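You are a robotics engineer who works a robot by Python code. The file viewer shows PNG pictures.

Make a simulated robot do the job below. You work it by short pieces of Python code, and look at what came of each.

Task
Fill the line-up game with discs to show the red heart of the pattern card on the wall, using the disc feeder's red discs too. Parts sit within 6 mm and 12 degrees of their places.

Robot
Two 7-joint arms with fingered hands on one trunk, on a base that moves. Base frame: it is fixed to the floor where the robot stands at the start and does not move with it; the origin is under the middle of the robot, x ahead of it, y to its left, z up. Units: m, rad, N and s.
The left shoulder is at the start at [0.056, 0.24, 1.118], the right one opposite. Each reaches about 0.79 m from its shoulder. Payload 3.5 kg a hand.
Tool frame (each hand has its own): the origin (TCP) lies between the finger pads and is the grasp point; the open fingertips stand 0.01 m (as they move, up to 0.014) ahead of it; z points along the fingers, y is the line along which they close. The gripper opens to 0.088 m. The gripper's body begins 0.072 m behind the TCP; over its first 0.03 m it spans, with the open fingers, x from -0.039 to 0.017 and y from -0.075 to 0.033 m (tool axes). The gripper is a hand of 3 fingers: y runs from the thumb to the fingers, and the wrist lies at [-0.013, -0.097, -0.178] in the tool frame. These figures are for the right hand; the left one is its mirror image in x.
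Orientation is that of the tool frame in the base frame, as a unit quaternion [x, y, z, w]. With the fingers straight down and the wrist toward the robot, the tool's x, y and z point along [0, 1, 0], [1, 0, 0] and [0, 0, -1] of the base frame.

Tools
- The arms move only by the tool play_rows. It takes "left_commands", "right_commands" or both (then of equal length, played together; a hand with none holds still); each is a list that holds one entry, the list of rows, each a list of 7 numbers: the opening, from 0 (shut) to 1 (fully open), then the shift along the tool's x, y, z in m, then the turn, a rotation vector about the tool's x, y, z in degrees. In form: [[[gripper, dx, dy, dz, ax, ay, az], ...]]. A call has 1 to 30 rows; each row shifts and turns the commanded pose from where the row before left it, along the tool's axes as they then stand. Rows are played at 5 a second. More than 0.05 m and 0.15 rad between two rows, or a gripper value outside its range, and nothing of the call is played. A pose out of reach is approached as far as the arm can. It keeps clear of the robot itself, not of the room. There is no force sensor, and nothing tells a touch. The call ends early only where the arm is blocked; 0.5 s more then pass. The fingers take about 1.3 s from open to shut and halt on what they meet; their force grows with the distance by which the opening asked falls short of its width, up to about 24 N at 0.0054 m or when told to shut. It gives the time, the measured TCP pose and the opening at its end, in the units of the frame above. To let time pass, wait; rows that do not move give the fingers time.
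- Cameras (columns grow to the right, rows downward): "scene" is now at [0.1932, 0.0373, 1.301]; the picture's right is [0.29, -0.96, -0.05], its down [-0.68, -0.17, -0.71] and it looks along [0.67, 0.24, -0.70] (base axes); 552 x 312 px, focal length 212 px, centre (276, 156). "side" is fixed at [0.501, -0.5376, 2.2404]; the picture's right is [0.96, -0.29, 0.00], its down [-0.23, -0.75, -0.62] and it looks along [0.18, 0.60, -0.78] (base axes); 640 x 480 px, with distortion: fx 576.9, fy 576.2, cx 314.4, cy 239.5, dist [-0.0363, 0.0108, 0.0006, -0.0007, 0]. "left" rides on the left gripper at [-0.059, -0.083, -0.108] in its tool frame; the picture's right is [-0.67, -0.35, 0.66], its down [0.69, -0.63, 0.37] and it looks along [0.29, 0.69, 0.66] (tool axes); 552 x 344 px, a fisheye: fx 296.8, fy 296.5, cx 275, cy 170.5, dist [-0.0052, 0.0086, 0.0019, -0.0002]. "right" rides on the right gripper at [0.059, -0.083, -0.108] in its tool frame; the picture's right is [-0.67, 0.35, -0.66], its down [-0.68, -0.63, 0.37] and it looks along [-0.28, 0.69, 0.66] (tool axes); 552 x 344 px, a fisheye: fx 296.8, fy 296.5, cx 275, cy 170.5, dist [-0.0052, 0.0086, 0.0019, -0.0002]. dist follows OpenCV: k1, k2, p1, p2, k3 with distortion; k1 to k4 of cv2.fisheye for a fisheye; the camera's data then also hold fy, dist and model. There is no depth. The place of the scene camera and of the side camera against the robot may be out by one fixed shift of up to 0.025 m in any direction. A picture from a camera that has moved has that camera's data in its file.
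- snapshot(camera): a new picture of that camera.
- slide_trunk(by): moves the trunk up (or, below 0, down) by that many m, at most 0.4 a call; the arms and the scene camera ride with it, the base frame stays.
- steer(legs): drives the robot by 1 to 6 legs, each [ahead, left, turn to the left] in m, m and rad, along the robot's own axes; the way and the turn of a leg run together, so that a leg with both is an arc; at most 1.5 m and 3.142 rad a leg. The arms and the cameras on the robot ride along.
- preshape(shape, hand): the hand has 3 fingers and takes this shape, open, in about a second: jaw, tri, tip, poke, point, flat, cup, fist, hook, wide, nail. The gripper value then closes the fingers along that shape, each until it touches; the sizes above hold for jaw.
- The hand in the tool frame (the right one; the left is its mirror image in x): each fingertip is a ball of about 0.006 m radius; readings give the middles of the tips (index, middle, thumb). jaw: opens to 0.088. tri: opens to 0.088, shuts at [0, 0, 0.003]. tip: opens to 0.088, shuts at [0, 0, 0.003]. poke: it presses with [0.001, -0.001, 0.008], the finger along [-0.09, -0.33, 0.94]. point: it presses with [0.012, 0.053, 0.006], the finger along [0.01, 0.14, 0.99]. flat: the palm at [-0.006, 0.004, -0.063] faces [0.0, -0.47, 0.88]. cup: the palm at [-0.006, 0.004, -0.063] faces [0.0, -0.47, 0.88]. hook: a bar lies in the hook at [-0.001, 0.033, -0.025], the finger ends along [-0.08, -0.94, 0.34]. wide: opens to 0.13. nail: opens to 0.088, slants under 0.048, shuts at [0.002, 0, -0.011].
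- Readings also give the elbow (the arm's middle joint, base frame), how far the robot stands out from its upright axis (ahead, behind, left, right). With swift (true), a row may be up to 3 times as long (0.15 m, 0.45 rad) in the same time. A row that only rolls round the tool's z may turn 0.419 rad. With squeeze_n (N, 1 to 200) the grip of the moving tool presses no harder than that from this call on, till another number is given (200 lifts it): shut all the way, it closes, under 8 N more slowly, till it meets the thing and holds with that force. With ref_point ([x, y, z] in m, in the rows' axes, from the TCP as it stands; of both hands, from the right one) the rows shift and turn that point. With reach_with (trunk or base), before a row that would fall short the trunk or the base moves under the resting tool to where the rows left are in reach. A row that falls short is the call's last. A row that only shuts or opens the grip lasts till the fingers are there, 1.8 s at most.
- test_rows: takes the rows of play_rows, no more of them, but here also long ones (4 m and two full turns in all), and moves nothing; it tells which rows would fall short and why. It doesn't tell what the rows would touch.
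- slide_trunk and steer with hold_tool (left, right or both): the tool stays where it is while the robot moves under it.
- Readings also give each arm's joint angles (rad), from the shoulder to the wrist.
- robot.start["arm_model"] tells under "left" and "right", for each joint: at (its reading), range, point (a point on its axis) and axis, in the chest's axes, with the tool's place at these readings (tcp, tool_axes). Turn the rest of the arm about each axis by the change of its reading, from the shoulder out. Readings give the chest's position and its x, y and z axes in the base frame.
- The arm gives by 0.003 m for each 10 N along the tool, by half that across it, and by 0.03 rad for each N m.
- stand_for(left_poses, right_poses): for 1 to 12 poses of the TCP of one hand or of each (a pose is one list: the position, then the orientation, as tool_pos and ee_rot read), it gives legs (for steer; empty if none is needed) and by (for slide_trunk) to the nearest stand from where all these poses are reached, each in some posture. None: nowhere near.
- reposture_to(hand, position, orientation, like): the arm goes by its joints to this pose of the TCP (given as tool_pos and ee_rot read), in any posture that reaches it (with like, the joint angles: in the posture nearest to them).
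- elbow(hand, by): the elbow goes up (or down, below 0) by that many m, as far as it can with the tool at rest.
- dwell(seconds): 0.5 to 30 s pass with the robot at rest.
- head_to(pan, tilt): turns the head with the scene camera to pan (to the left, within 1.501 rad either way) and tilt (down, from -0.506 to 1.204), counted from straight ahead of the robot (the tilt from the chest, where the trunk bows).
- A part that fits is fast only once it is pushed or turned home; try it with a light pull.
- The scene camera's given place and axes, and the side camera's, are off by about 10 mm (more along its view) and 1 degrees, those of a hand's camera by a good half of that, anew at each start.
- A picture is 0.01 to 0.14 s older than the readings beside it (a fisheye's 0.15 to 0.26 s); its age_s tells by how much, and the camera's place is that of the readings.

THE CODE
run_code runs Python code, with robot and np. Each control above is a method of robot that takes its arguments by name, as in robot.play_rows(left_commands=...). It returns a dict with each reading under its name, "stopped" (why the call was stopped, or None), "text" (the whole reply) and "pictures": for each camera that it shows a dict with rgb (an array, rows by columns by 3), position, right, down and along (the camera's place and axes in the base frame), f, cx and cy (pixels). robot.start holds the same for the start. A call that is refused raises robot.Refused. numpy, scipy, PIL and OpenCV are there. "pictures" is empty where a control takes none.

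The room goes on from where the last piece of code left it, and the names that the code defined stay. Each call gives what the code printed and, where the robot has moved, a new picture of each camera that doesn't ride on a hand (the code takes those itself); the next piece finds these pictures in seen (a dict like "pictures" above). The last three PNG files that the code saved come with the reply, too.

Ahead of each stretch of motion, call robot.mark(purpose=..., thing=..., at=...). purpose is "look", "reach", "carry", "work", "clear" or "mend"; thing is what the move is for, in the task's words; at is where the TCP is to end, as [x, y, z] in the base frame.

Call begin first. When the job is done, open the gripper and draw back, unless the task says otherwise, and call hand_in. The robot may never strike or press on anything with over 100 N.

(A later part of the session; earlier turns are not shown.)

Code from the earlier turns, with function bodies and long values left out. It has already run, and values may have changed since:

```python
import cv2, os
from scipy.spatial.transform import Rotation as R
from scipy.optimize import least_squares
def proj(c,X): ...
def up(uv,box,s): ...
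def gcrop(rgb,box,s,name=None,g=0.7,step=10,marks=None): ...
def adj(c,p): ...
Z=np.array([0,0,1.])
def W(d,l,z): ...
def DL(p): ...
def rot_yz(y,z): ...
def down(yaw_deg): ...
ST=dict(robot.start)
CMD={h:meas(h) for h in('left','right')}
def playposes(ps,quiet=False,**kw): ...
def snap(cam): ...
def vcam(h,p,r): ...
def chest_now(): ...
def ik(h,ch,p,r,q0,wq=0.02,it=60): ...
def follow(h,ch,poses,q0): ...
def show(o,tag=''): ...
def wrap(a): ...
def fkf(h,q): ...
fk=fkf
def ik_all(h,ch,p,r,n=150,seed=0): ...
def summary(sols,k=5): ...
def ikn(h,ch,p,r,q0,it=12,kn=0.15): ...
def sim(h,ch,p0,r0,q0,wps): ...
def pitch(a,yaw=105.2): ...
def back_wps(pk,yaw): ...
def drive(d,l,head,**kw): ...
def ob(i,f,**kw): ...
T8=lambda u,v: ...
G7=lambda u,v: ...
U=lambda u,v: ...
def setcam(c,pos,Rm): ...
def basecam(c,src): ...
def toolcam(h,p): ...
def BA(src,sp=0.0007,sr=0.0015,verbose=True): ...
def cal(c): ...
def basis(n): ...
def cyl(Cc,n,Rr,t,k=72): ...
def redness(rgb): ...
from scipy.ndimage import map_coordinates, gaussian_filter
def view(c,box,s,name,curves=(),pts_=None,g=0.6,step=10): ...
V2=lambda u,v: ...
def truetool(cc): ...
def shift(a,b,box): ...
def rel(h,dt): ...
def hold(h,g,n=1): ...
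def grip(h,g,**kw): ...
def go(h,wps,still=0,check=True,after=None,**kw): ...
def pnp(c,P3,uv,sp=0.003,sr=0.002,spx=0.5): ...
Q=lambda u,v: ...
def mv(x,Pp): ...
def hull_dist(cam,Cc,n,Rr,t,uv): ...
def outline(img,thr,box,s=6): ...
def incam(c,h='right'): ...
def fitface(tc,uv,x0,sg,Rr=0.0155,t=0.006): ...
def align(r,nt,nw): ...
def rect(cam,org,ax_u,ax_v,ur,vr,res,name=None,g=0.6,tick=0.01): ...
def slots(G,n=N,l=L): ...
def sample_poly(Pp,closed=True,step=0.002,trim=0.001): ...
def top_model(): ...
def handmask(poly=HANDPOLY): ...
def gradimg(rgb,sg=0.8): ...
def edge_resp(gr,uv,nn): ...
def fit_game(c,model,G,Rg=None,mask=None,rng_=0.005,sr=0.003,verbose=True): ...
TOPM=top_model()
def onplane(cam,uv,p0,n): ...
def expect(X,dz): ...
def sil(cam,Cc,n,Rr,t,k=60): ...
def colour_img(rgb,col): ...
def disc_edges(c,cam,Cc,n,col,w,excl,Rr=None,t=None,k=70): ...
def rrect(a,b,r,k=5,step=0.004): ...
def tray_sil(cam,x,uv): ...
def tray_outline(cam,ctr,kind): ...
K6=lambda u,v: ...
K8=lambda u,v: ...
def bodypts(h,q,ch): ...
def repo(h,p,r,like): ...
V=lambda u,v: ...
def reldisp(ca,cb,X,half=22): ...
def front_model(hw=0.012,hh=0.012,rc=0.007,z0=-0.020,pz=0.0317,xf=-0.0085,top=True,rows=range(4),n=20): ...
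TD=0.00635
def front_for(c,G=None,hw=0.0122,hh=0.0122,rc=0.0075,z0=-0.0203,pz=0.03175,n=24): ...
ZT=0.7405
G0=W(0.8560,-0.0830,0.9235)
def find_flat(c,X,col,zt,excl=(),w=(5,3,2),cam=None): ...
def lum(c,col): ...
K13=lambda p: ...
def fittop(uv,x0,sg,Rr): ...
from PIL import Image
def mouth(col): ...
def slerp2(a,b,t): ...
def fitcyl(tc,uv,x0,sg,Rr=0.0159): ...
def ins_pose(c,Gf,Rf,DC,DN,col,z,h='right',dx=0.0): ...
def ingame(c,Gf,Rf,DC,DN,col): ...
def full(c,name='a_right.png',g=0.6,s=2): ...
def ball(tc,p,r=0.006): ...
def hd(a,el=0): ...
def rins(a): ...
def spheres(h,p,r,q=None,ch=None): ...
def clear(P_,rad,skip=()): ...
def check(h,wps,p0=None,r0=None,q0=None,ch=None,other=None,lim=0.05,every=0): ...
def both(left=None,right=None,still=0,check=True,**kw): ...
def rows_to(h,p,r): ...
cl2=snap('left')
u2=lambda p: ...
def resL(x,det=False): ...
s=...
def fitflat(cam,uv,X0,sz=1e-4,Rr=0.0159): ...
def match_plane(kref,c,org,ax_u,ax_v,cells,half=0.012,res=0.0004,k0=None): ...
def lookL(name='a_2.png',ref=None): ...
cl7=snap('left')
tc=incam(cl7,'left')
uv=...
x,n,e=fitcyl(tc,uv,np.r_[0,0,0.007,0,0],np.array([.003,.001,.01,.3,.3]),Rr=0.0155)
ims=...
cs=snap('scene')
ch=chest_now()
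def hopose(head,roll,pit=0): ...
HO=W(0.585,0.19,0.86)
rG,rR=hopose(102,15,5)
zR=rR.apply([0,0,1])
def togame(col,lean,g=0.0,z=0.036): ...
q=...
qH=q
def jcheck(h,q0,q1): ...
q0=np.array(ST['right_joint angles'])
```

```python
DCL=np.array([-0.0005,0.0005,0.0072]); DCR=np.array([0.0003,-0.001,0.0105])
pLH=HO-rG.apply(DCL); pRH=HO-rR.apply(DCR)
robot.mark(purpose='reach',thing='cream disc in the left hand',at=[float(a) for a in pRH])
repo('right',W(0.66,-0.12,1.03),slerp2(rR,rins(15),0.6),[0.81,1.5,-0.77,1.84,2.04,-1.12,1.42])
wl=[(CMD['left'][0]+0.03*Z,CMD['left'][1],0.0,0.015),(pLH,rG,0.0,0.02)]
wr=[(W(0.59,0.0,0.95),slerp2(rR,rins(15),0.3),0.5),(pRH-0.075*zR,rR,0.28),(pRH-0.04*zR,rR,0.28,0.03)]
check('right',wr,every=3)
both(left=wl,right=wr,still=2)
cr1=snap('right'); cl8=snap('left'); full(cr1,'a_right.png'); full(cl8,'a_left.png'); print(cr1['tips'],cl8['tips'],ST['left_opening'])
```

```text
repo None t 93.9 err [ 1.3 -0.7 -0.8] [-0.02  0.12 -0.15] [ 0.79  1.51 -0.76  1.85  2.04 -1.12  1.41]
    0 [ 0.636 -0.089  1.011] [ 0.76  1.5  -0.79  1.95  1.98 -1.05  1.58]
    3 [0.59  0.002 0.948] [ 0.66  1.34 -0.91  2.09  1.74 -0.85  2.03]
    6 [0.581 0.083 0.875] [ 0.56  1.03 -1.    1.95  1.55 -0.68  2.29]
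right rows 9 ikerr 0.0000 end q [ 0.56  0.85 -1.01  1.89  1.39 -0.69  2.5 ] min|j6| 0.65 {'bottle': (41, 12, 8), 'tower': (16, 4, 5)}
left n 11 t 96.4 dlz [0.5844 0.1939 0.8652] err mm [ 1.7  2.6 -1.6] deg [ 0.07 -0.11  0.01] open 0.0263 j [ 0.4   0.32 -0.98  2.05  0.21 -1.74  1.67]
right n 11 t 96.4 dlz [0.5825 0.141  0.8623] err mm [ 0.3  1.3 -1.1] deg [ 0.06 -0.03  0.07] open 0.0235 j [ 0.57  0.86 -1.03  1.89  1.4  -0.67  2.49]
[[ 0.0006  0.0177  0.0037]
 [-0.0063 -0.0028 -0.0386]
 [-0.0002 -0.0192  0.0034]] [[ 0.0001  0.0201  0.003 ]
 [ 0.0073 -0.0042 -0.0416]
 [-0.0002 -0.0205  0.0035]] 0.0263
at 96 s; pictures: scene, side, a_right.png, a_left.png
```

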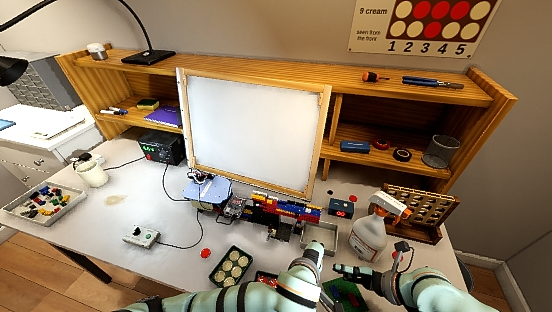

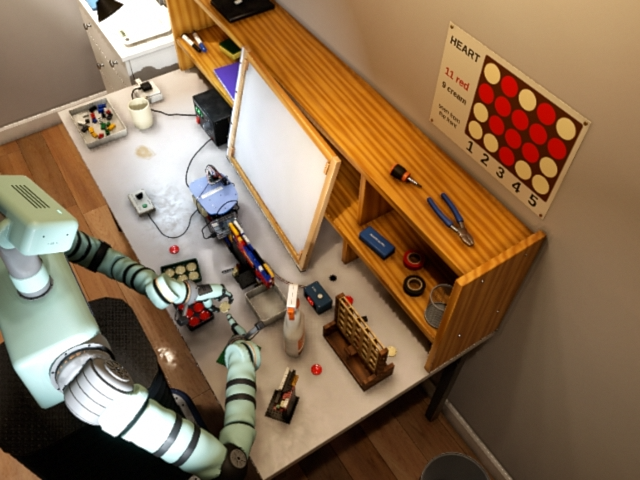

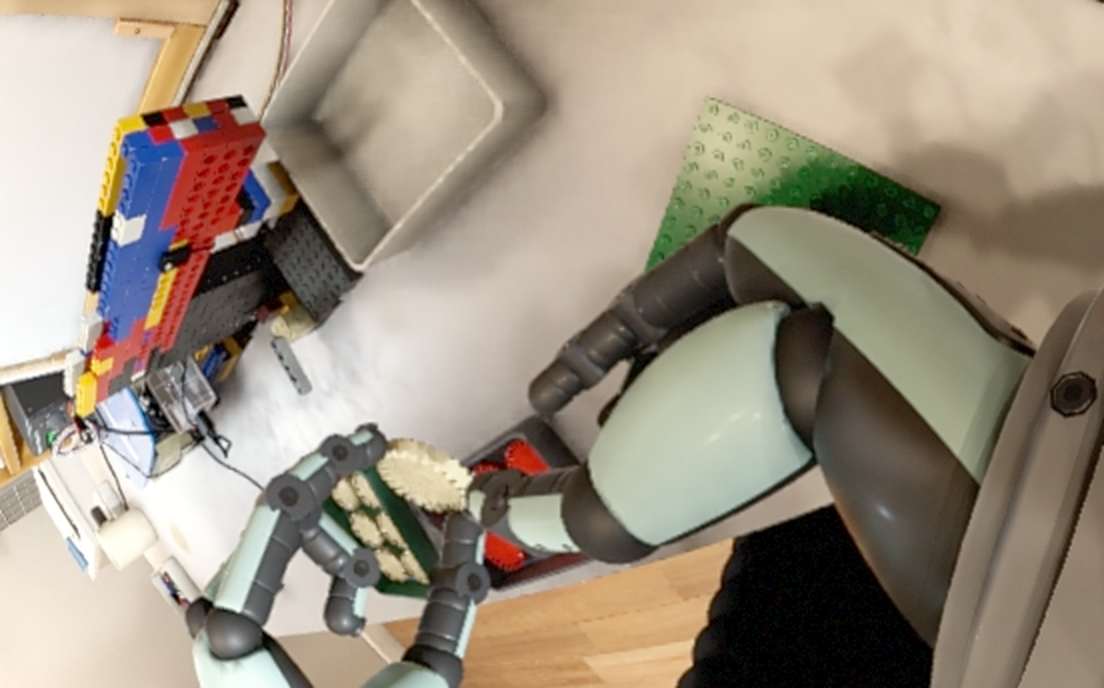

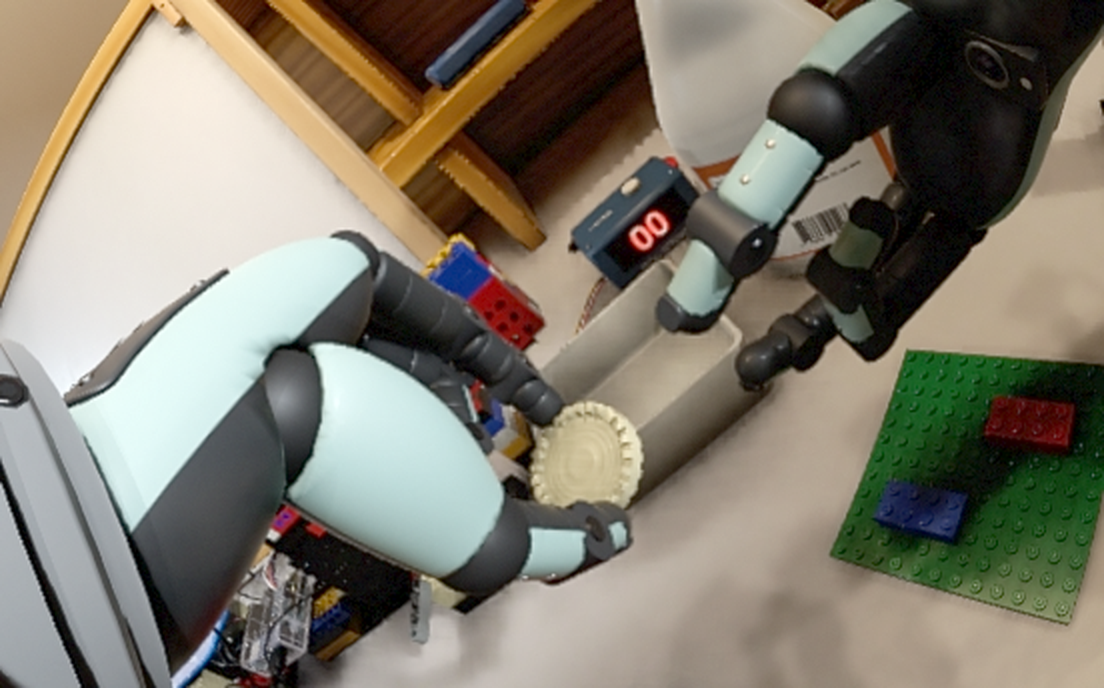

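```python
kR=cal(cr1); kL=cal(cl8)
def tipsW(c): return c['tp']+c['tr'].apply(c['tips'])
TR=(0.0055,0.0055,0.0065)
DLw=cl8['tp']+cl8['tr'].apply([-0.0009,0.0011,0.0075]); nLw=cl8['tr'].apply(n)
cv=lambda k:[ball(k,tipsW(c)[t],TR[t]) for c in(cr1,cl8) for t in(0,2)]+list(cyl(DLw,nLw,0.0155,TD))
view(kR,(150,185,300,300),7,'a_right.png',curves=cv(kR),g=0.6)
view(kL,(250,125,410,290),6,'a_left.png',curves=cv(kL),g=0.6)
print('disc in right tool',(cr1['tr'].inv().apply(DLw-cr1['tp'])*1000).round(1))
```

```text
disc in right tool [ 2.1  0.  51.5]
at 96 s; pictures: a_right.png, a_left.png
```

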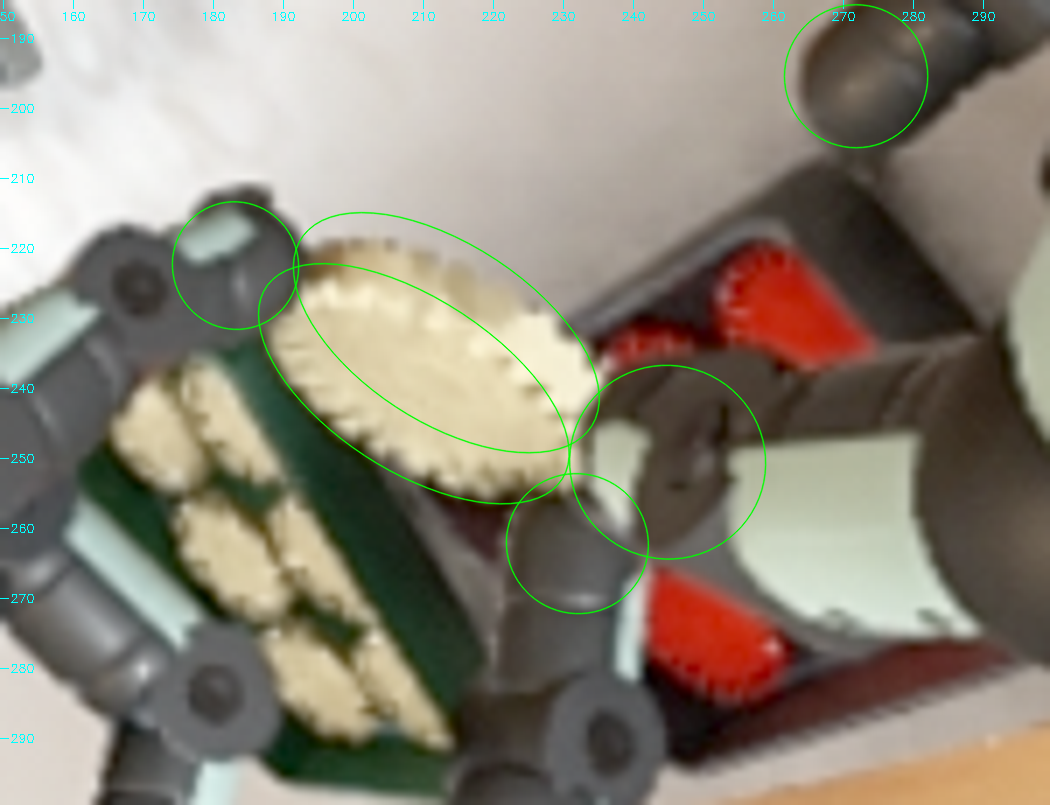

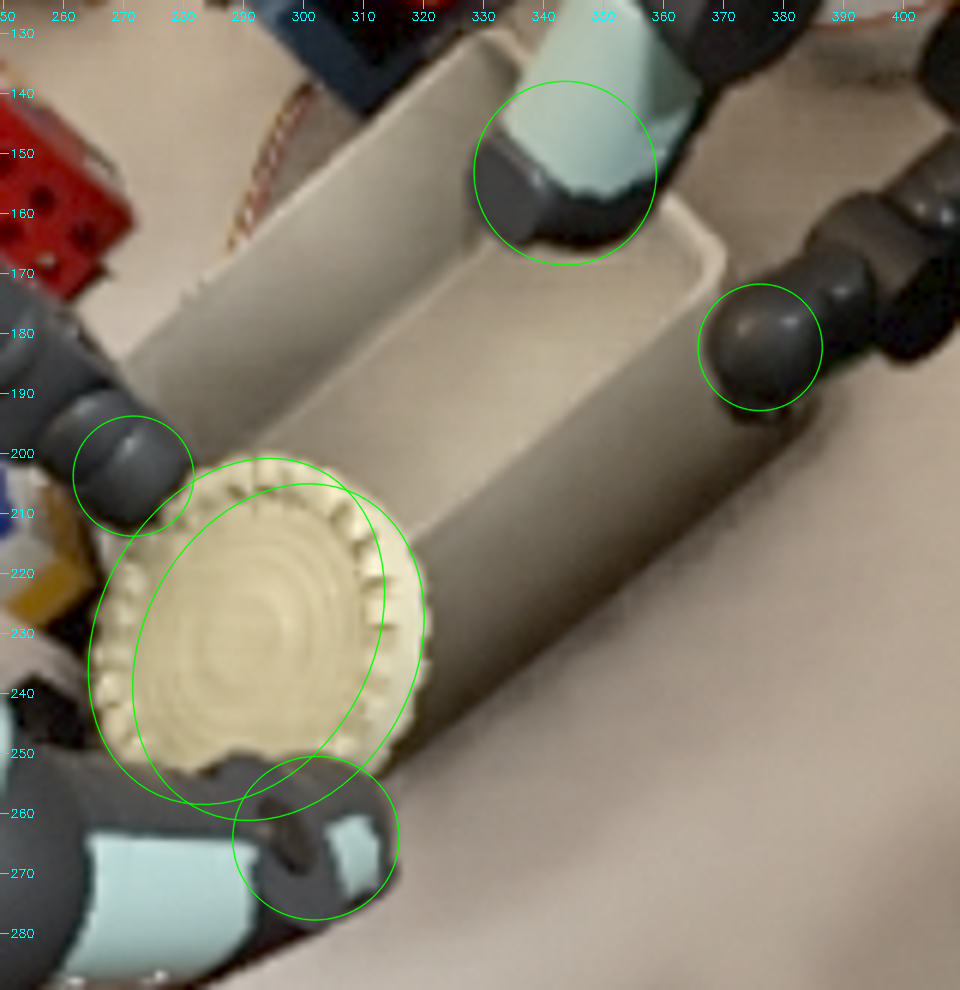

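```python
uR=np.array([up(p,(150,185),7) for p in [(300,255),(340,242),(400,245),(470,270),(540,305),(585,340),(600,375),(270,340),(295,390),(340,435),(400,470),(470,495),(520,497)]]).reshape(-1,2)
uL=np.array([up(p,(250,125),6) for p in [(265,457),(215,465),(320,472),(375,510),(410,560),(430,620),(428,680),(405,735),(130,540),(100,600),(90,660),(97,720),(125,760)]]).reshape(-1,2)
def nfL(x): return cl8['tr'].apply(np.array([x[3],x[4],1.])/np.linalg.norm([x[3],x[4],1.]))
def r2(x):
    Cw=cl8['tp']+cl8['tr'].apply(x[:3]); return np.r_[hull_dist(kR,Cw,nfL(x),x[5],x[6],uR),hull_dist(kL,Cw,nfL(x),x[5],x[6],uL),(x[6]-0.006)/0.001*0.4]
s2=least_squares(r2,np.r_[-0.0009,0.0011,0.0075,0,0,0.0155,0.006],x_scale=[.001]*3+[.03,.03,.001,.001]); x=s2.x
print((x[:3]*1000).round(1),np.degrees(x[3:5]).round(1),x[5:]*1000,s2.fun.round(1))
Cw=cl8['tp']+cl8['tr'].apply(x[:3]); dR=cr1['tr'].inv().apply(Cw-cr1['tp']); print('disc in right tool',(dR*1000).round(1),cr1['tr'].inv().apply(nfL(x)).round(3))
```

```text
[-1.5 -0.   6.9] [2.3 5.6] [15.3661  6.0254] [ 0.5 -0.1 -0.1 -0.4  0.1  0.7 -0.4 -0.8 -0.6  0.   0.2  0.4 -0.2  0.6  0.6  0.4 -0.7 -1.  -0.1  0.5  0.4 -0.3 -0.   0.2  0.6 -0.6  0. ]
disc in right tool [ 0.9 -0.6 50.9] [0.098 0.995 0.036]
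at 96 s; pictures: none, as the robot has not moved
```

```python
adv=dR-np.array([0.0003,-0.0003,0.0105]); p1=rel('right',adv); pRH2=p1.copy()
playposes({'right':[(rel('right',adv*[1,1,0.5]),rR,0.27),(rel('right',adv*[1,1,0.9]),rR,0.24),(p1,rR,0.2),(p1,rR,0.0)]},squeeze_n=8)
cr2=snap('right'); cl9=snap('left'); print(cr2['tips'].tolist(),cl9['tips'].tolist(),ST['left_opening'])
Image.fromarray(np.hstack([gcrop(cr2['rgb'],(200,165,320,285),5,None,g=0.6),gcrop(cl9['rgb'],(245,165,365,285),5,None,g=0.6)])).save('a_2.png')
```

```text
right n 4 t 98.3 dlz [0.5846 0.182  0.8595] err mm [-0.4  2.1 -0.8] deg [-0.02 -0.05  0.06] open 0.0002 j [ 0.59  0.74 -1.04  1.85  1.28 -0.72  2.62]
[[0.0022, 0.0076, 0.004], [-0.0083, -0.0028, -0.0403], [-0.0005, -0.0076, 0.0032]] [[0.0001, 0.0201, 0.003], [0.0073, -0.0042, -0.0416], [-0.0002, -0.0205, 0.0035]] 0.0263
at 98 s; pictures: scene, side, a_2.png
```

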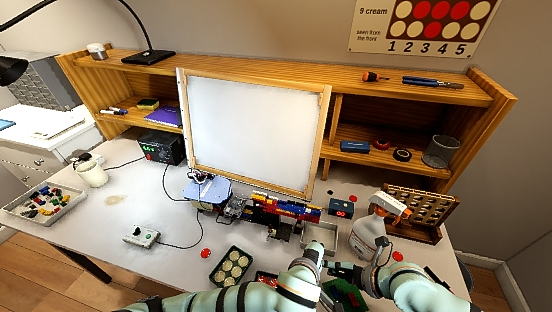

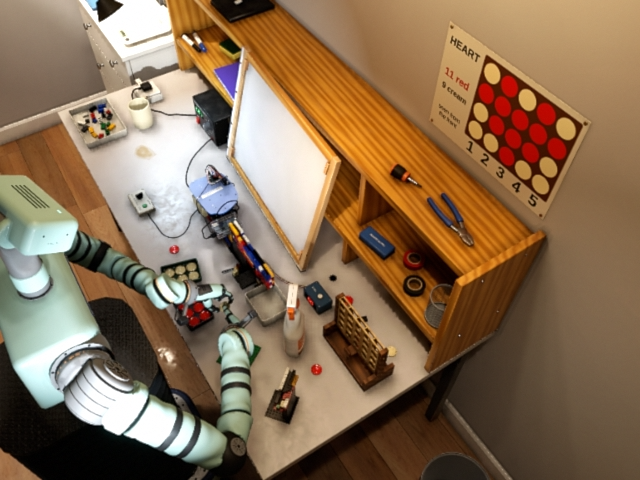

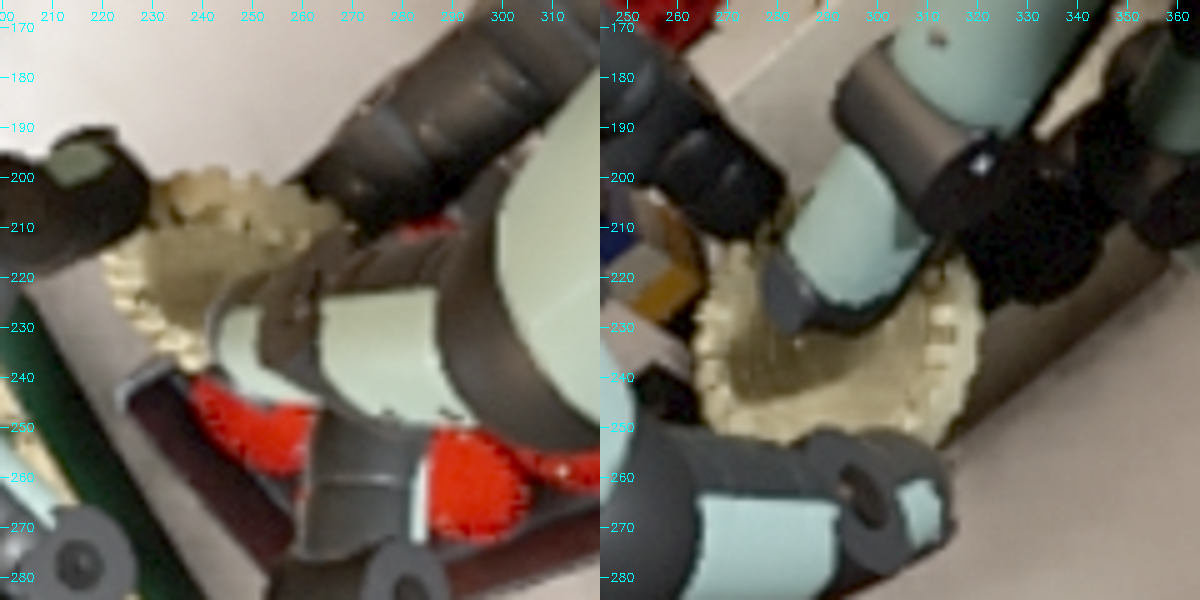

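```python
k2=adj(cal(cl2),s.x[22:28])
def trayframe(ctr,head): return W(ctr[0],ctr[1],ZT),hd(head),hd(head+90)
TC=trayframe((0.546,0.437),1); TRd=trayframe((0.522,0.298),109.5)
for nm_,T in(('a_1.png',TC),('a_2.png',TRd)):
    ims=[rect(k2,T[0]+z*Z,T[1],-T[2],(-0.07,0.07),(-0.05,0.05),0.000135,g=0.45) for z in(0.0095,0.022)]
    Image.fromarray(np.vstack(ims)).save(nm_)
print(DL(k2['position']),[ (np.array([(k2['position']-T[0])@a for a in(T[1],T[2],Z)])*1000).round() for T in(TC,TRd)])
```

```text
[0.4567 0.3612 0.9379] [array([-68., -95., 197.]), array([ 68.,  60., 197.])]
at 98 s; pictures: a_1.png, a_2.png
```

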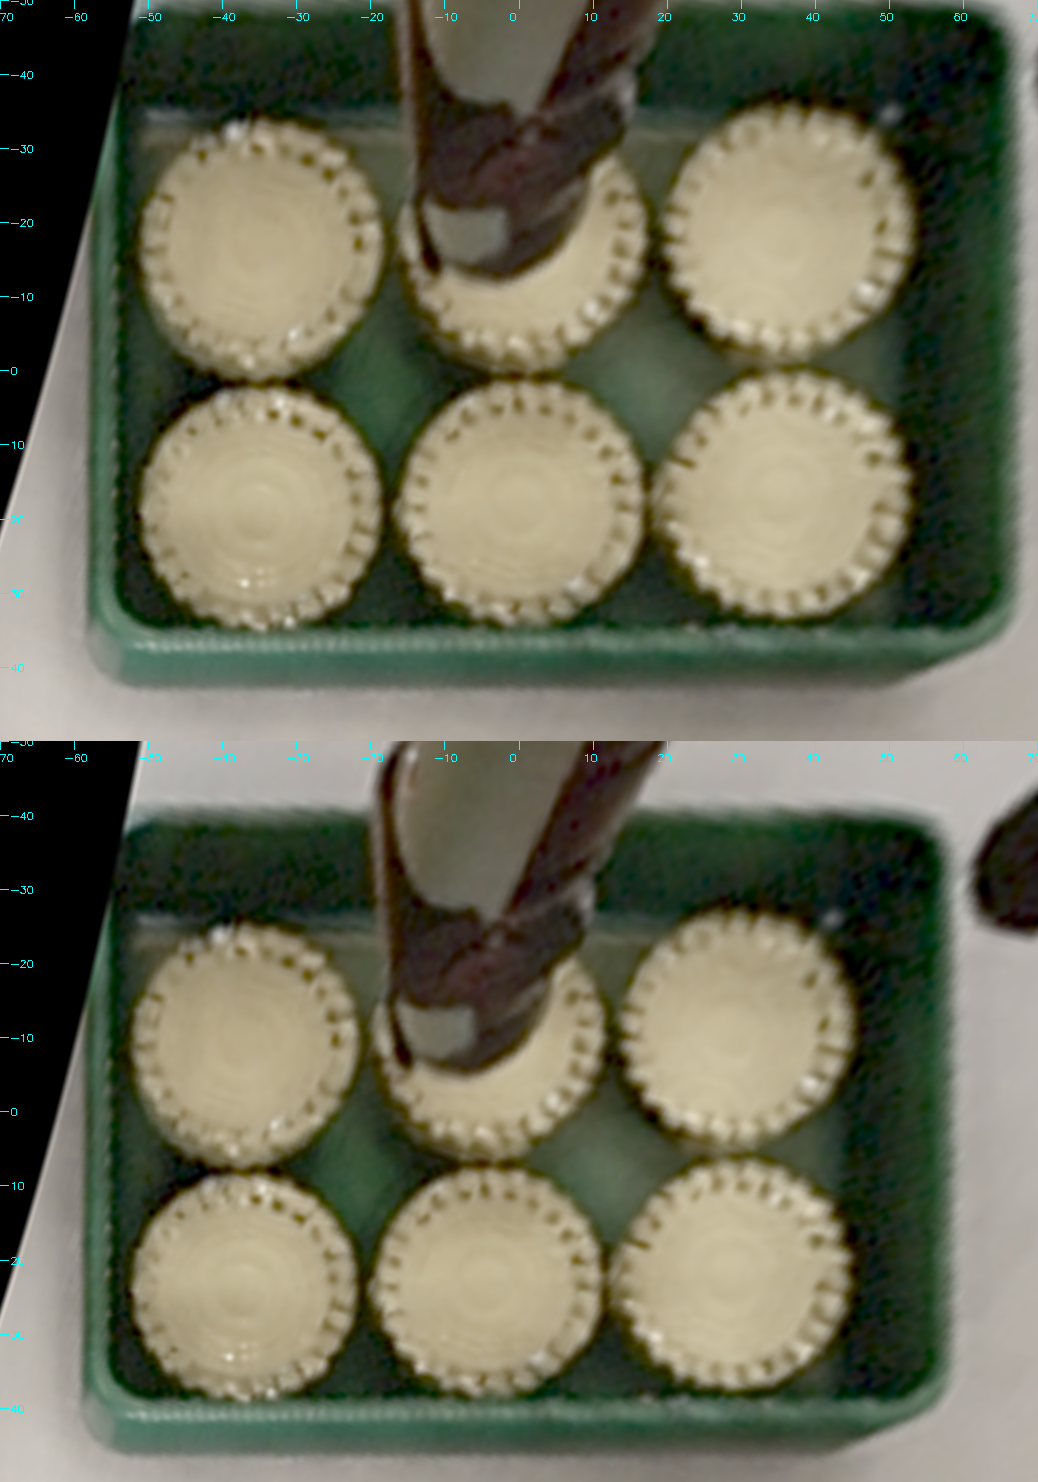

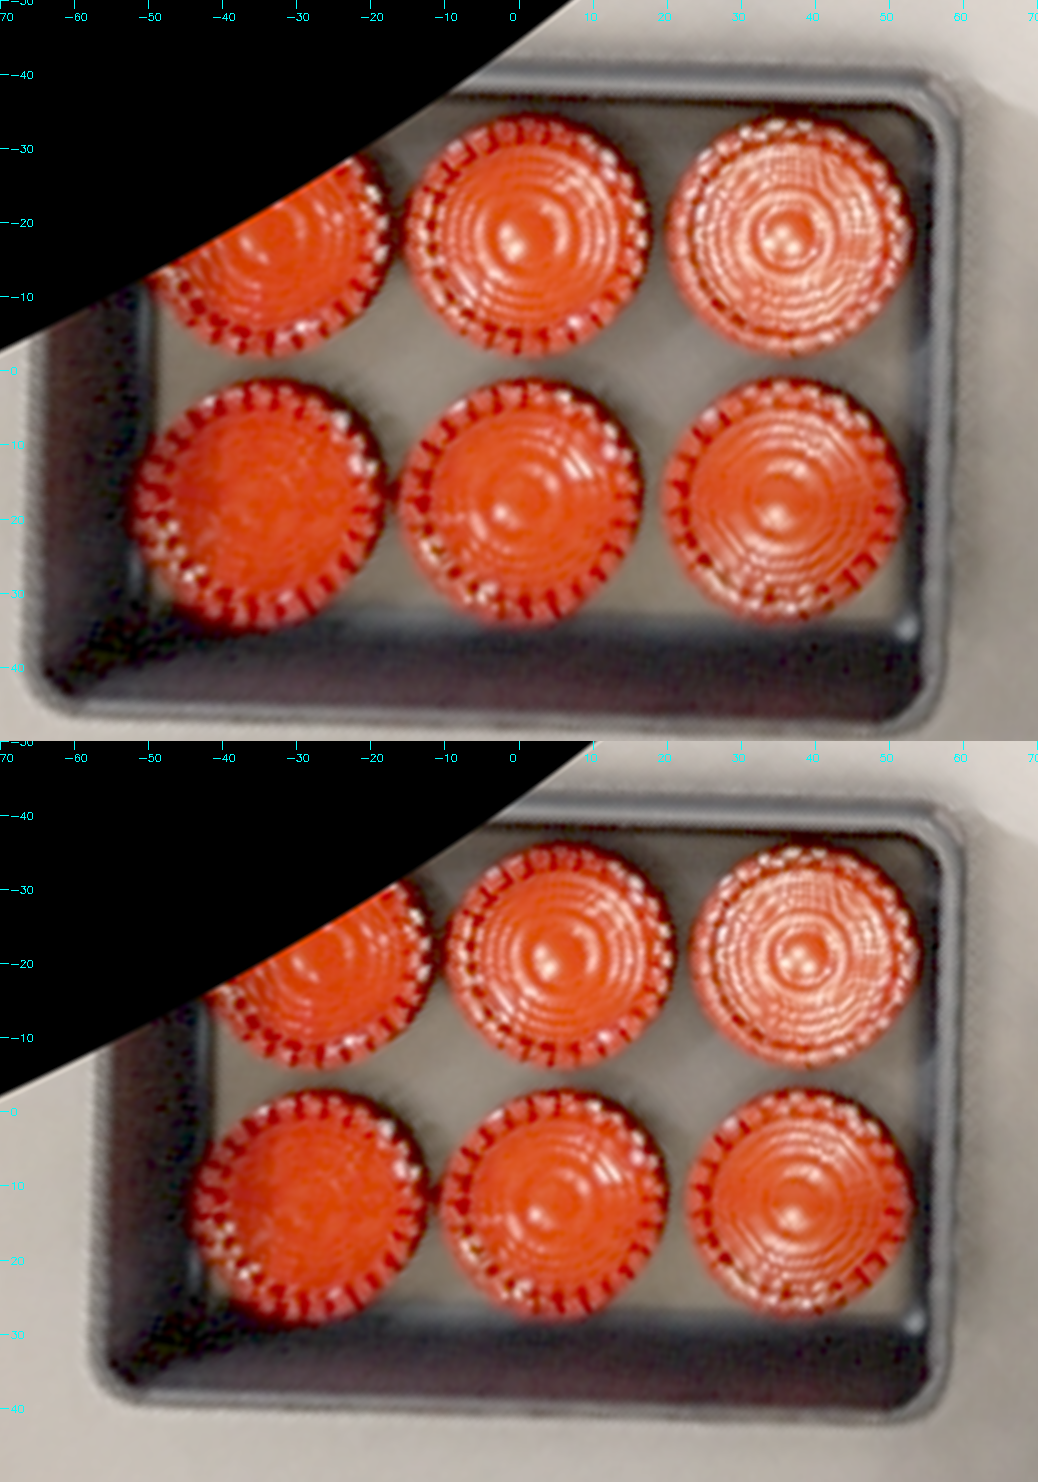

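```python
MIDL=np.array([-0.0002,-0.0003,0.0033])
def tray(T,x,y,z): return T[0]+x*1e-3*T[1]+y*1e-3*T[2]+z*1e-3*Z
def leftat(T,x,y,z,r): return tray(T,x,y,z)-r.apply(MIDL)
rT=down(1-39.2)
def release_and_go(col,lean,pl,rl,gl,z=0.036):
    pL,rL_=CMD['left']
    robot.mark(purpose='carry',thing='disc to column %d'%col,at=[float(a) for a in mouth(col)+z*Z])
    grip('left',0.46,quiet=True)
    wl=[(pL+0.03*zR+0.003*Z,rL_,0.46),(pl+0.045*Z-0.03*(pl-pL)/np.linalg.norm(pl-pL),slerp2(rL_,rl,0.85),gl),(pl,rl,gl,0.03)]
    return both(left=wl,right=togame(col,lean,z=z),still=2)
pl=leftat(TC,0,16.8,38,rT)
check('left',[(pl+0.045*Z,rT,0.4),(pl,rT,0.4)],every=3)
release_and_go(5,15,pl,rT,0.39)
cr3=snap('right'); cl10=snap('left'); full(cr3,'a_right.png'); full(cl10,'a_left.png'); print(cr3['tips'].tolist(),cl10['tips'].tolist())
```

```text
0 [0.577 0.235 0.866] [ 0.38  0.5  -0.94  2.16  0.3  -1.63  1.58]
    3 [0.561 0.365 0.86 ] [ 0.36  1.12 -0.89  2.27  0.51 -1.    1.22]
    6 [0.551 0.449 0.837] [ 0.7   1.45 -1.33  2.07  0.96 -0.35  0.4 ]
left rows 9 ikerr 0.0000 end q [ 0.81  1.33 -1.56  1.89  1.15 -0.21  0.05] min|j6| 0.21 {'table': (31, 0, 8)}
left n 17 t 104.3 dlz [0.5528 0.453  0.7817] err mm [ 2.4 -0.2 -0.1] deg [0.1  0.05 0.21] open 0.0329 j [ 0.86  1.33 -1.6   1.9   1.04 -0.2   0.17]
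right n 17 t 104.3 dlz [ 0.8526 -0.1593  0.9616] err mm [-3.4 -2.3  2.1] deg [ 0.21  0.03 -0.02] open 0.0002 j [ 1.06  0.93 -0.83  0.98  1.68 -1.01  0.5 ]
[[0.0015, 0.0071, 0.0043], [-0.0073, -0.0019, -0.0491], [0.0012, -0.0073, 0.002]] [[-0.0003, 0.0233, 0.0036], [0.0068, -0.0029, -0.0392], [0.0002, -0.0252, 0.0029]]
at 104 s; pictures: scene, side, a_right.png, a_left.png
```

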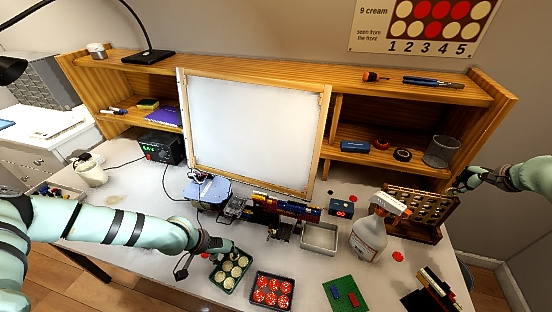

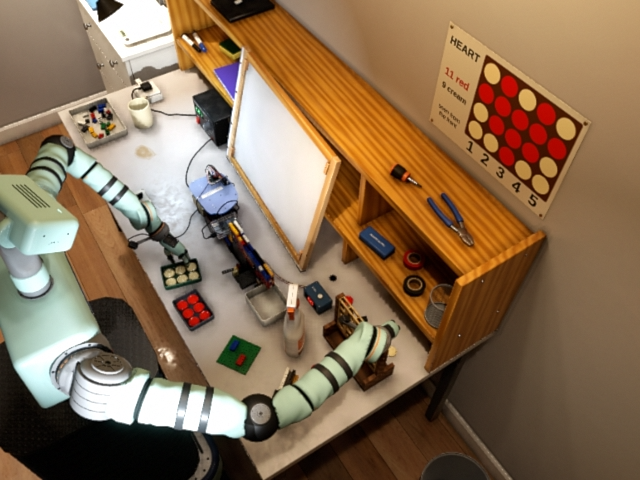

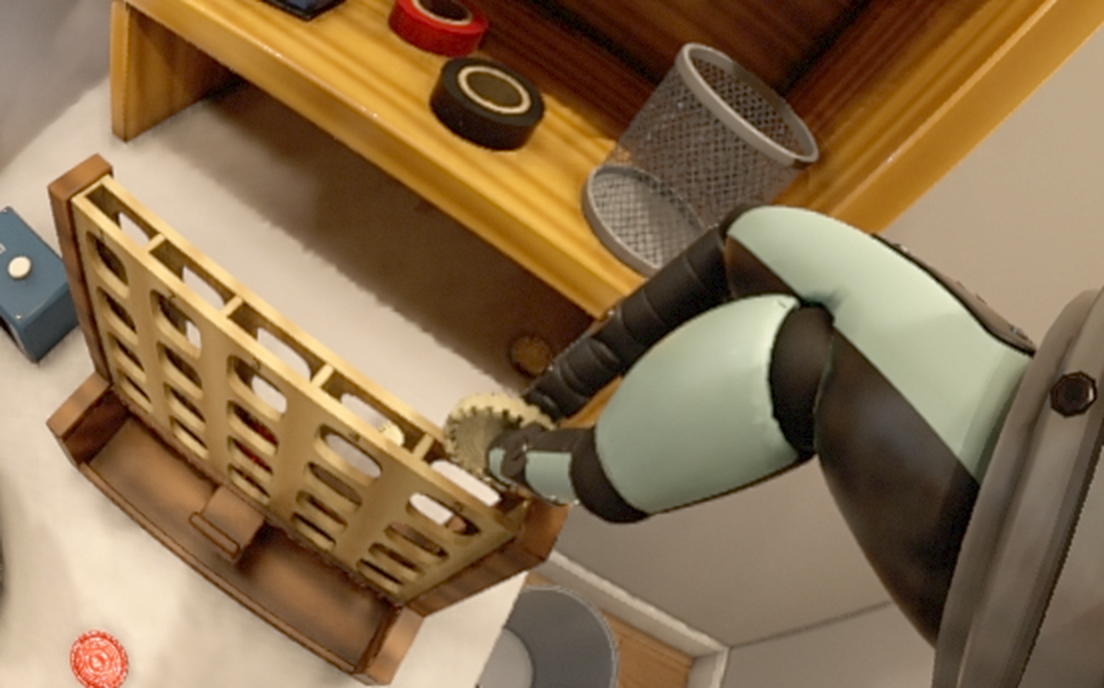

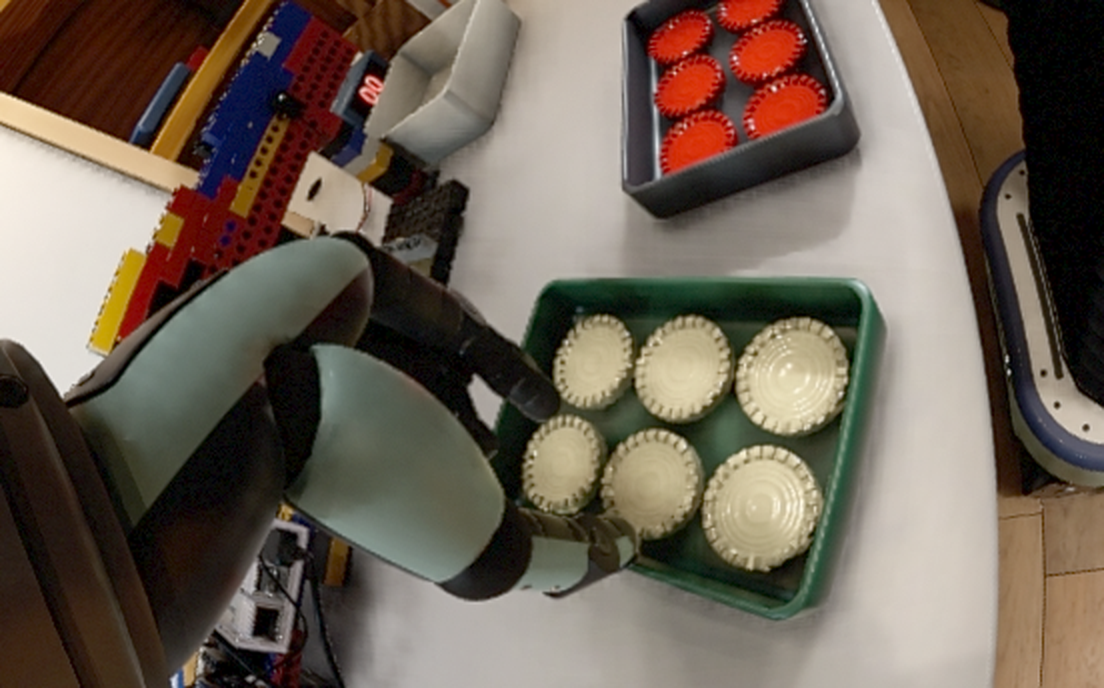

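```python
Gf,Rf,cc=fit_game(cr3,TOPM,G0,mask=handmask())
view(cc,(20,60,320,300),3.6,'a_fit.png',pts_=Gf+Rf.apply(TOPM[0]),step=20)
tc=incam(cr3); DC=np.array([0.001,-0.0005,0.0105]); DN=np.array([0,1,0.05])
ims=[view(tc,(210,180,295,265),7,None,g=0.7),view(tc,(210,180,295,265),7,None,curves=list(cyl(DC,DN,0.0155,0.006))+[ball(tc,cr3['tips'][0],0.0055),ball(tc,cr3['tips'][2],0.0065)],g=0.7)]
Image.fromarray(np.hstack(ims)).save('a_2.png')
```

```text
game fit: off mm [-0.8 -1.1 -0.3] rot deg [ 0.03  0.01 -0.08] n 317 rms 0.28
at 104 s; pictures: a_fit.png, a_2.png
```

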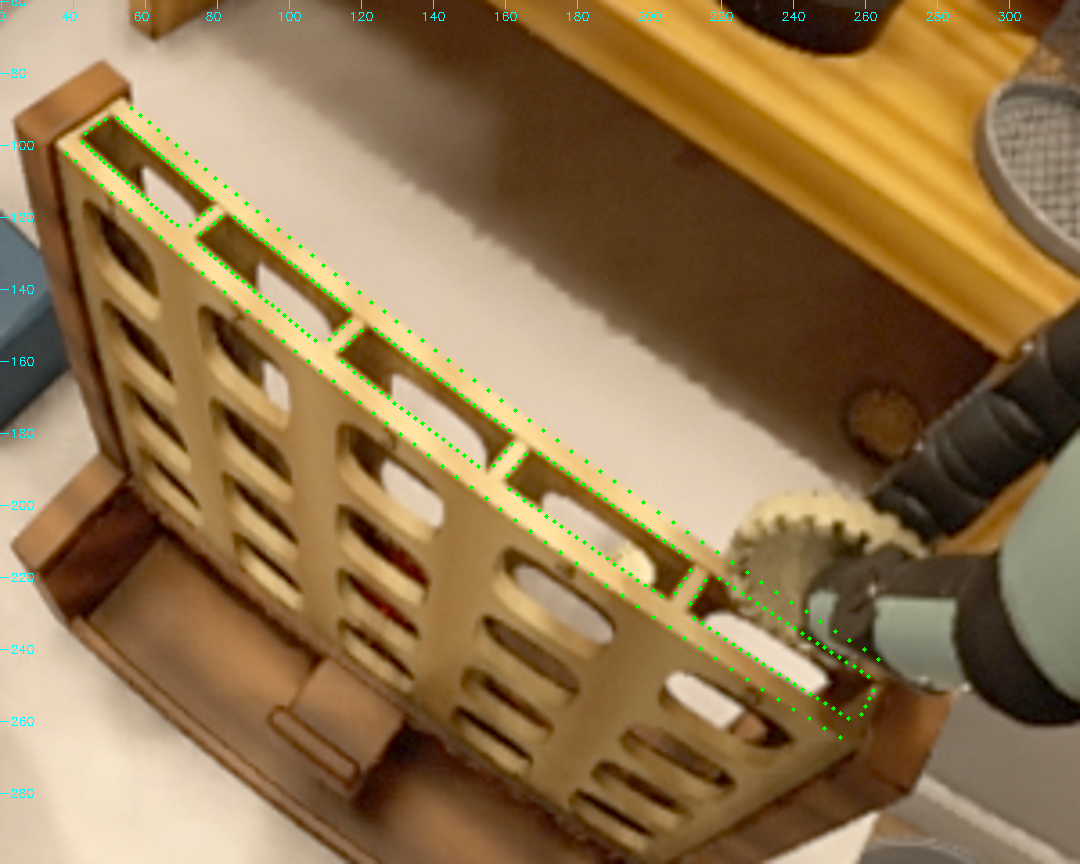

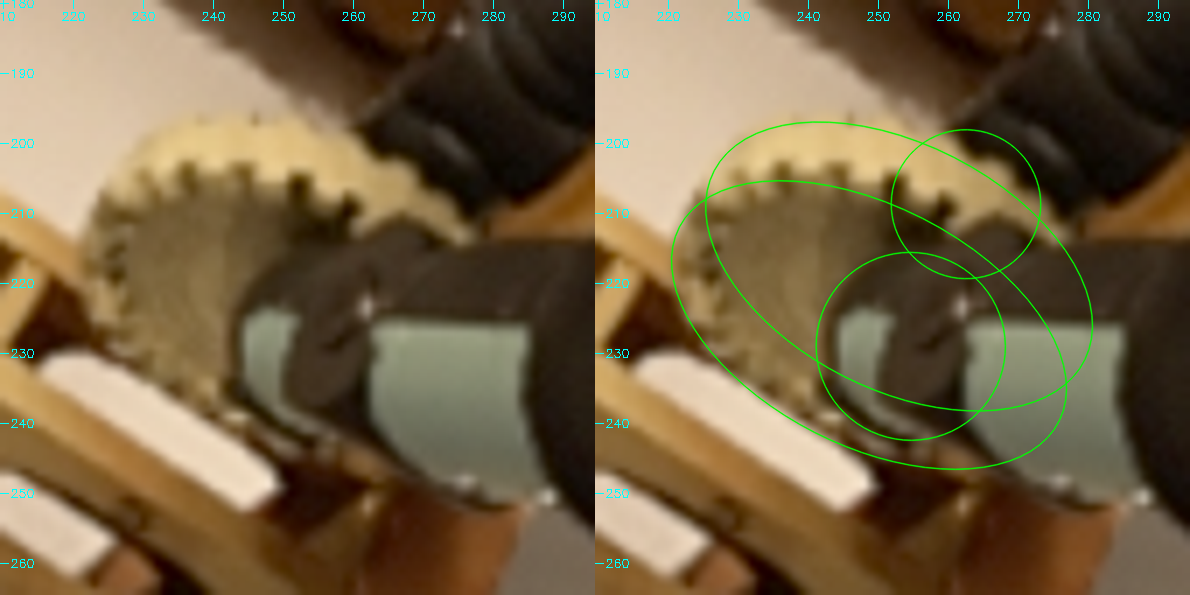

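```python
uv=np.array([up(p,(210,180),7) for p in [(130,160),(165,128),(215,118),(270,120),(330,127),(380,150),(425,180),(470,222),(95,205),(83,255),(88,305),(115,350),(160,395),(215,432),(290,460)]]).reshape(-1,2)
for sy in(0.0003,0.002):
    x,n,e=fitface(tc,uv,np.r_[0.001,-0.0003,0.0105,0,0.05],np.array([.003,sy,.003,.1,.1]),Rr=0.0155,t=0.006); print((x[:3]*1000).round(1),n.round(3),e)
x,n,e=fitface(tc,uv,np.r_[0.001,-0.0003,0.0105,0,0.05],np.array([.003,.0003,.003,.1,.1]),Rr=0.0155,t=0.006)
DC,DN=x[:3],n; ingame(cr3,Gf,Rf,DC,DN,5)
# tray discs: automatic outline
def colimg(rgb,col):
    a=rgb.astype(np.float32)/255
    return gaussian_filter((a[...,0]**0.6 if col=='cream' else np.clip(a[...,0]**0.6-a[...,1]**0.6,0,1)),0.6)
def outl(k,img,Cc,n,w,mask,Rr=0.0156,t=0.006,thr=0.04,kk=60):
    uv,nn=sil(k,Cc,n,Rr,t,kk); s_=np.arange(-w,w+.01,0.2); P_=uv[:,None]+s_[None,:,None]*nn[:,None]
    f=lambda P:map_coordinates(img,[P[...,1],P[...,0]],order=1,mode='nearest'); g=f(P_-0.7*nn[:,None])-f(P_+0.7*nn[:,None]); j=g.argmax(1); tg=uv+s_[j][:,None]*nn
    u=np.clip(np.round(tg).astype(int),0,[551,343]); ok=(j>0)&(j<len(s_)-1)&(g.max(1)>thr)&(mask[u[:,1],u[:,0]]==0); return tg[ok]
LPOLY=np.array([[0,150],[60,160],[120,125],[180,110],[240,145],[284,190],[284,213],[258,216],[262,250],[312,252],[325,272],[322,292],[280,305],[225,305],[140,260],[90,344],[0,344]],np.int32)
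LM=handmask(LPOLY)
def fit_discs(c,Xs,col,k=None,ws=(5,2.5,2),free_z=True):
    k=k or cal(c); img=colimg(c['rgb'],col); Xs=np.array(Xs,float).copy(); pts_=[]
    for w in ws:
        pts_=[]
        for i in range(len(Xs)):
            uv=outl(k,img,Xs[i],Z,w,LM); pts_.append(uv)
            if len(uv)>10: Xs[i,:2]=least_squares(lambda x:hull_dist(k,np.r_[x,Xs[i,2]],Z,0.0156,0.006,uv)/0.5,Xs[i,:2],x_scale=0.001,loss='cauchy').x
    return Xs,pts_
CT=np.array([tray(TC,x,y,6.5) for x,y in((35.5,17.8),(35.5,-17.8),(0,17.8),(0,-17.8),(-35.5,17.8),(-35.5,-17.8))])
k10=cal(cl10); Xs,pts_=fit_discs(cl10,CT,'cream')
def intray(T,X): X=np.atleast_2d(X); return ((X-T[0])@np.array([T[1],T[2],Z]).T*1000).round(1)
print(intray(TC,Xs),[len(p) for p in pts_])
im=gcrop(cl10['rgb'],(240,130,450,315),5,None,marks=np.vstack(pts_))
for X in Xs:
    for cv_ in cyl(X,Z,0.0156,0.006): cv2.polylines(im,[(((proj(k10,cv_)-(240,130)+0.5)*5)*16).astype(np.int32)],True,(255,0,255),1,cv2.LINE_AA,4)
Image.fromarray(im).save('a_left.png')
```

```text
[ 1.  -0.3  9.7] [0.002 0.994 0.106] [-0.2  0.2 -0.4 -0.6  0.3  0.1  0.   0.2  0.8 -0.3  0.1 -0.1 -0.1  0.1  0.1]
[ 1.2 -0.7  9.2] [0.003 0.995 0.1  ] [-0.2  0.2 -0.4 -0.6  0.4  0.2  0.   0.1  0.8 -0.3  0.1 -0.1 -0.1  0.1  0. ]
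disc vs mouth mm [-3.   2.3 29.3] yaw,tilt deg [ 1.9 -6. ]
[[ 34.4  16.2   6.5]
 [ 34.4 -19.6   6.5]
 [ -1.   15.4   6.5]
 [ -1.  -20.3   6.5]
 [-36.3  14.7   6.5]
 [-36.3 -21.2   6.5]] [28, 39, 43, 49, 55, 52]
at 104 s; pictures: a_left.png
```

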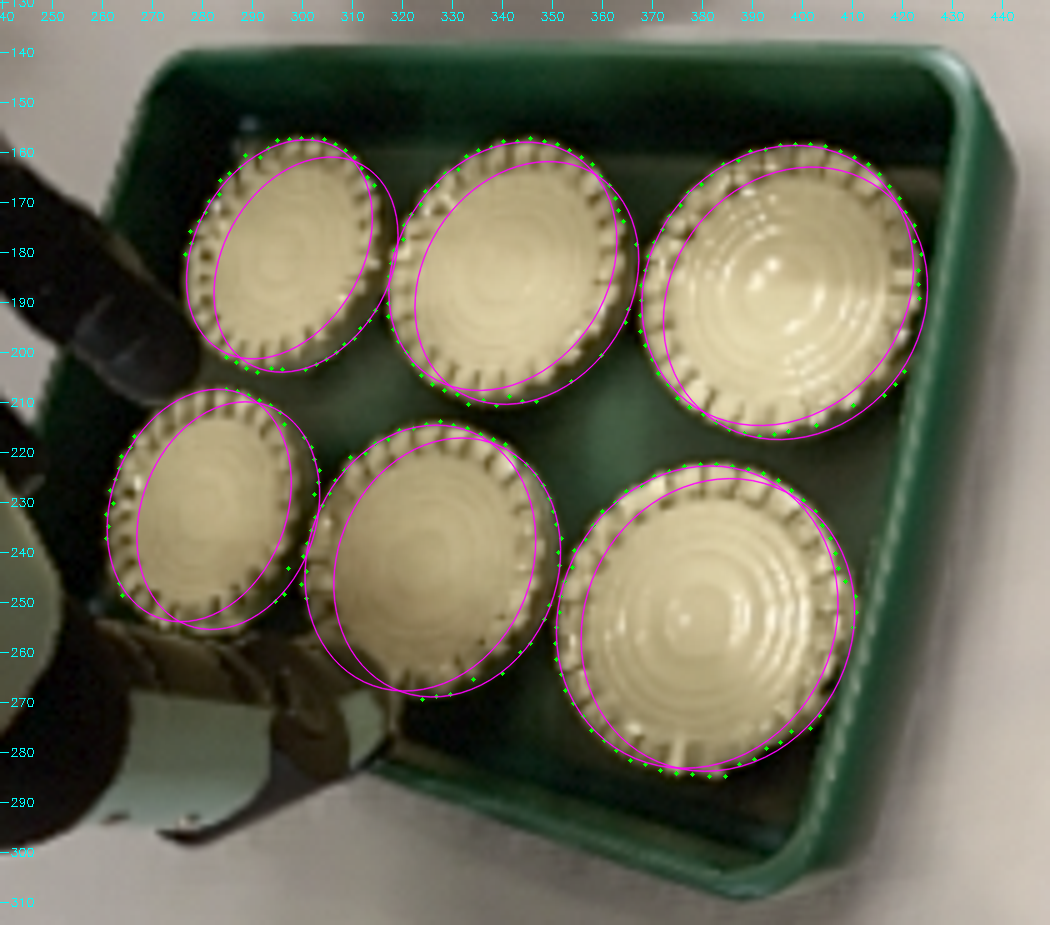

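```python
lay=np.array([(1,.5),(1,-.5),(0,.5),(0,-.5),(-1,.5),(-1,-.5)])
def layX(x): a=x[3]; return x[:3]+x[4]*lay[:,:1]*np.array([np.cos(a),np.sin(a),0])+x[5]*lay[:,1:]*np.array([-np.sin(a),np.cos(a),0])
for fixp in(True,False):
    f=lambda x:np.r_[np.concatenate([hull_dist(k10,X,Z,x[6],TD,p) for X,p in zip(layX(x),pts_)])/0.4,(x[4:6]-0.03575)/(1e-5 if fixp else 1e-3),(x[2]-ZT-0.0065)/(0.01 if fixp else 1e-5)]
    so2=least_squares(f,np.r_[tray(TC,-1,-2.5,6.5),np.radians(2),0.03575,0.03575,0.0158],x_scale=[.001,.001,.001,.01,.001,.001,.001],loss='soft_l1'); x=so2.x
    print(intray(TC,x[:3]),np.degrees(x[3]),x[4:]*1000,so2.fun.std()*0.4)
    if fixp: xf=x.copy()
TC=(np.r_[xf[:2],xf[2]-0.0065],hd(np.degrees(xf[3])),hd(np.degrees(xf[3])+90))
def rr3(T,a,b,r,z): q=rrect(a*1e-3,b*1e-3,r*1e-3,k=6); return T[0]+q[:,:1]*T[1]+q[:,1:]*T[2]+z*1e-3*Z
def dens(P_,k=8): Q_=np.vstack([P_,P_[:1]]); return np.vstack([Q_[i]+(Q_[i+1]-Q_[i])*t for i in range(len(P_)) for t in np.arange(k)/k])
view(k10,(240,130,450,315),5,'a_left.png',curves=[dens(rr3(TC,58.1,40.3,7,22.5)),dens(rr3(TC,55.6,37.8,5,22.5)),dens(rr3(TC,55.6,37.8,5,3.3))],g=0.5)
```

```text
[[-0.3 -2.6  5.7]] 1.9170705445130933 [35.7442 35.7563 15.682 ] 0.753753961084963
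[[-0.9 -2.5  6.5]] 1.9510021121524397 [35.3828 35.8443 15.589 ] 0.7302821297177604
at 104 s; pictures: a_left.png
```

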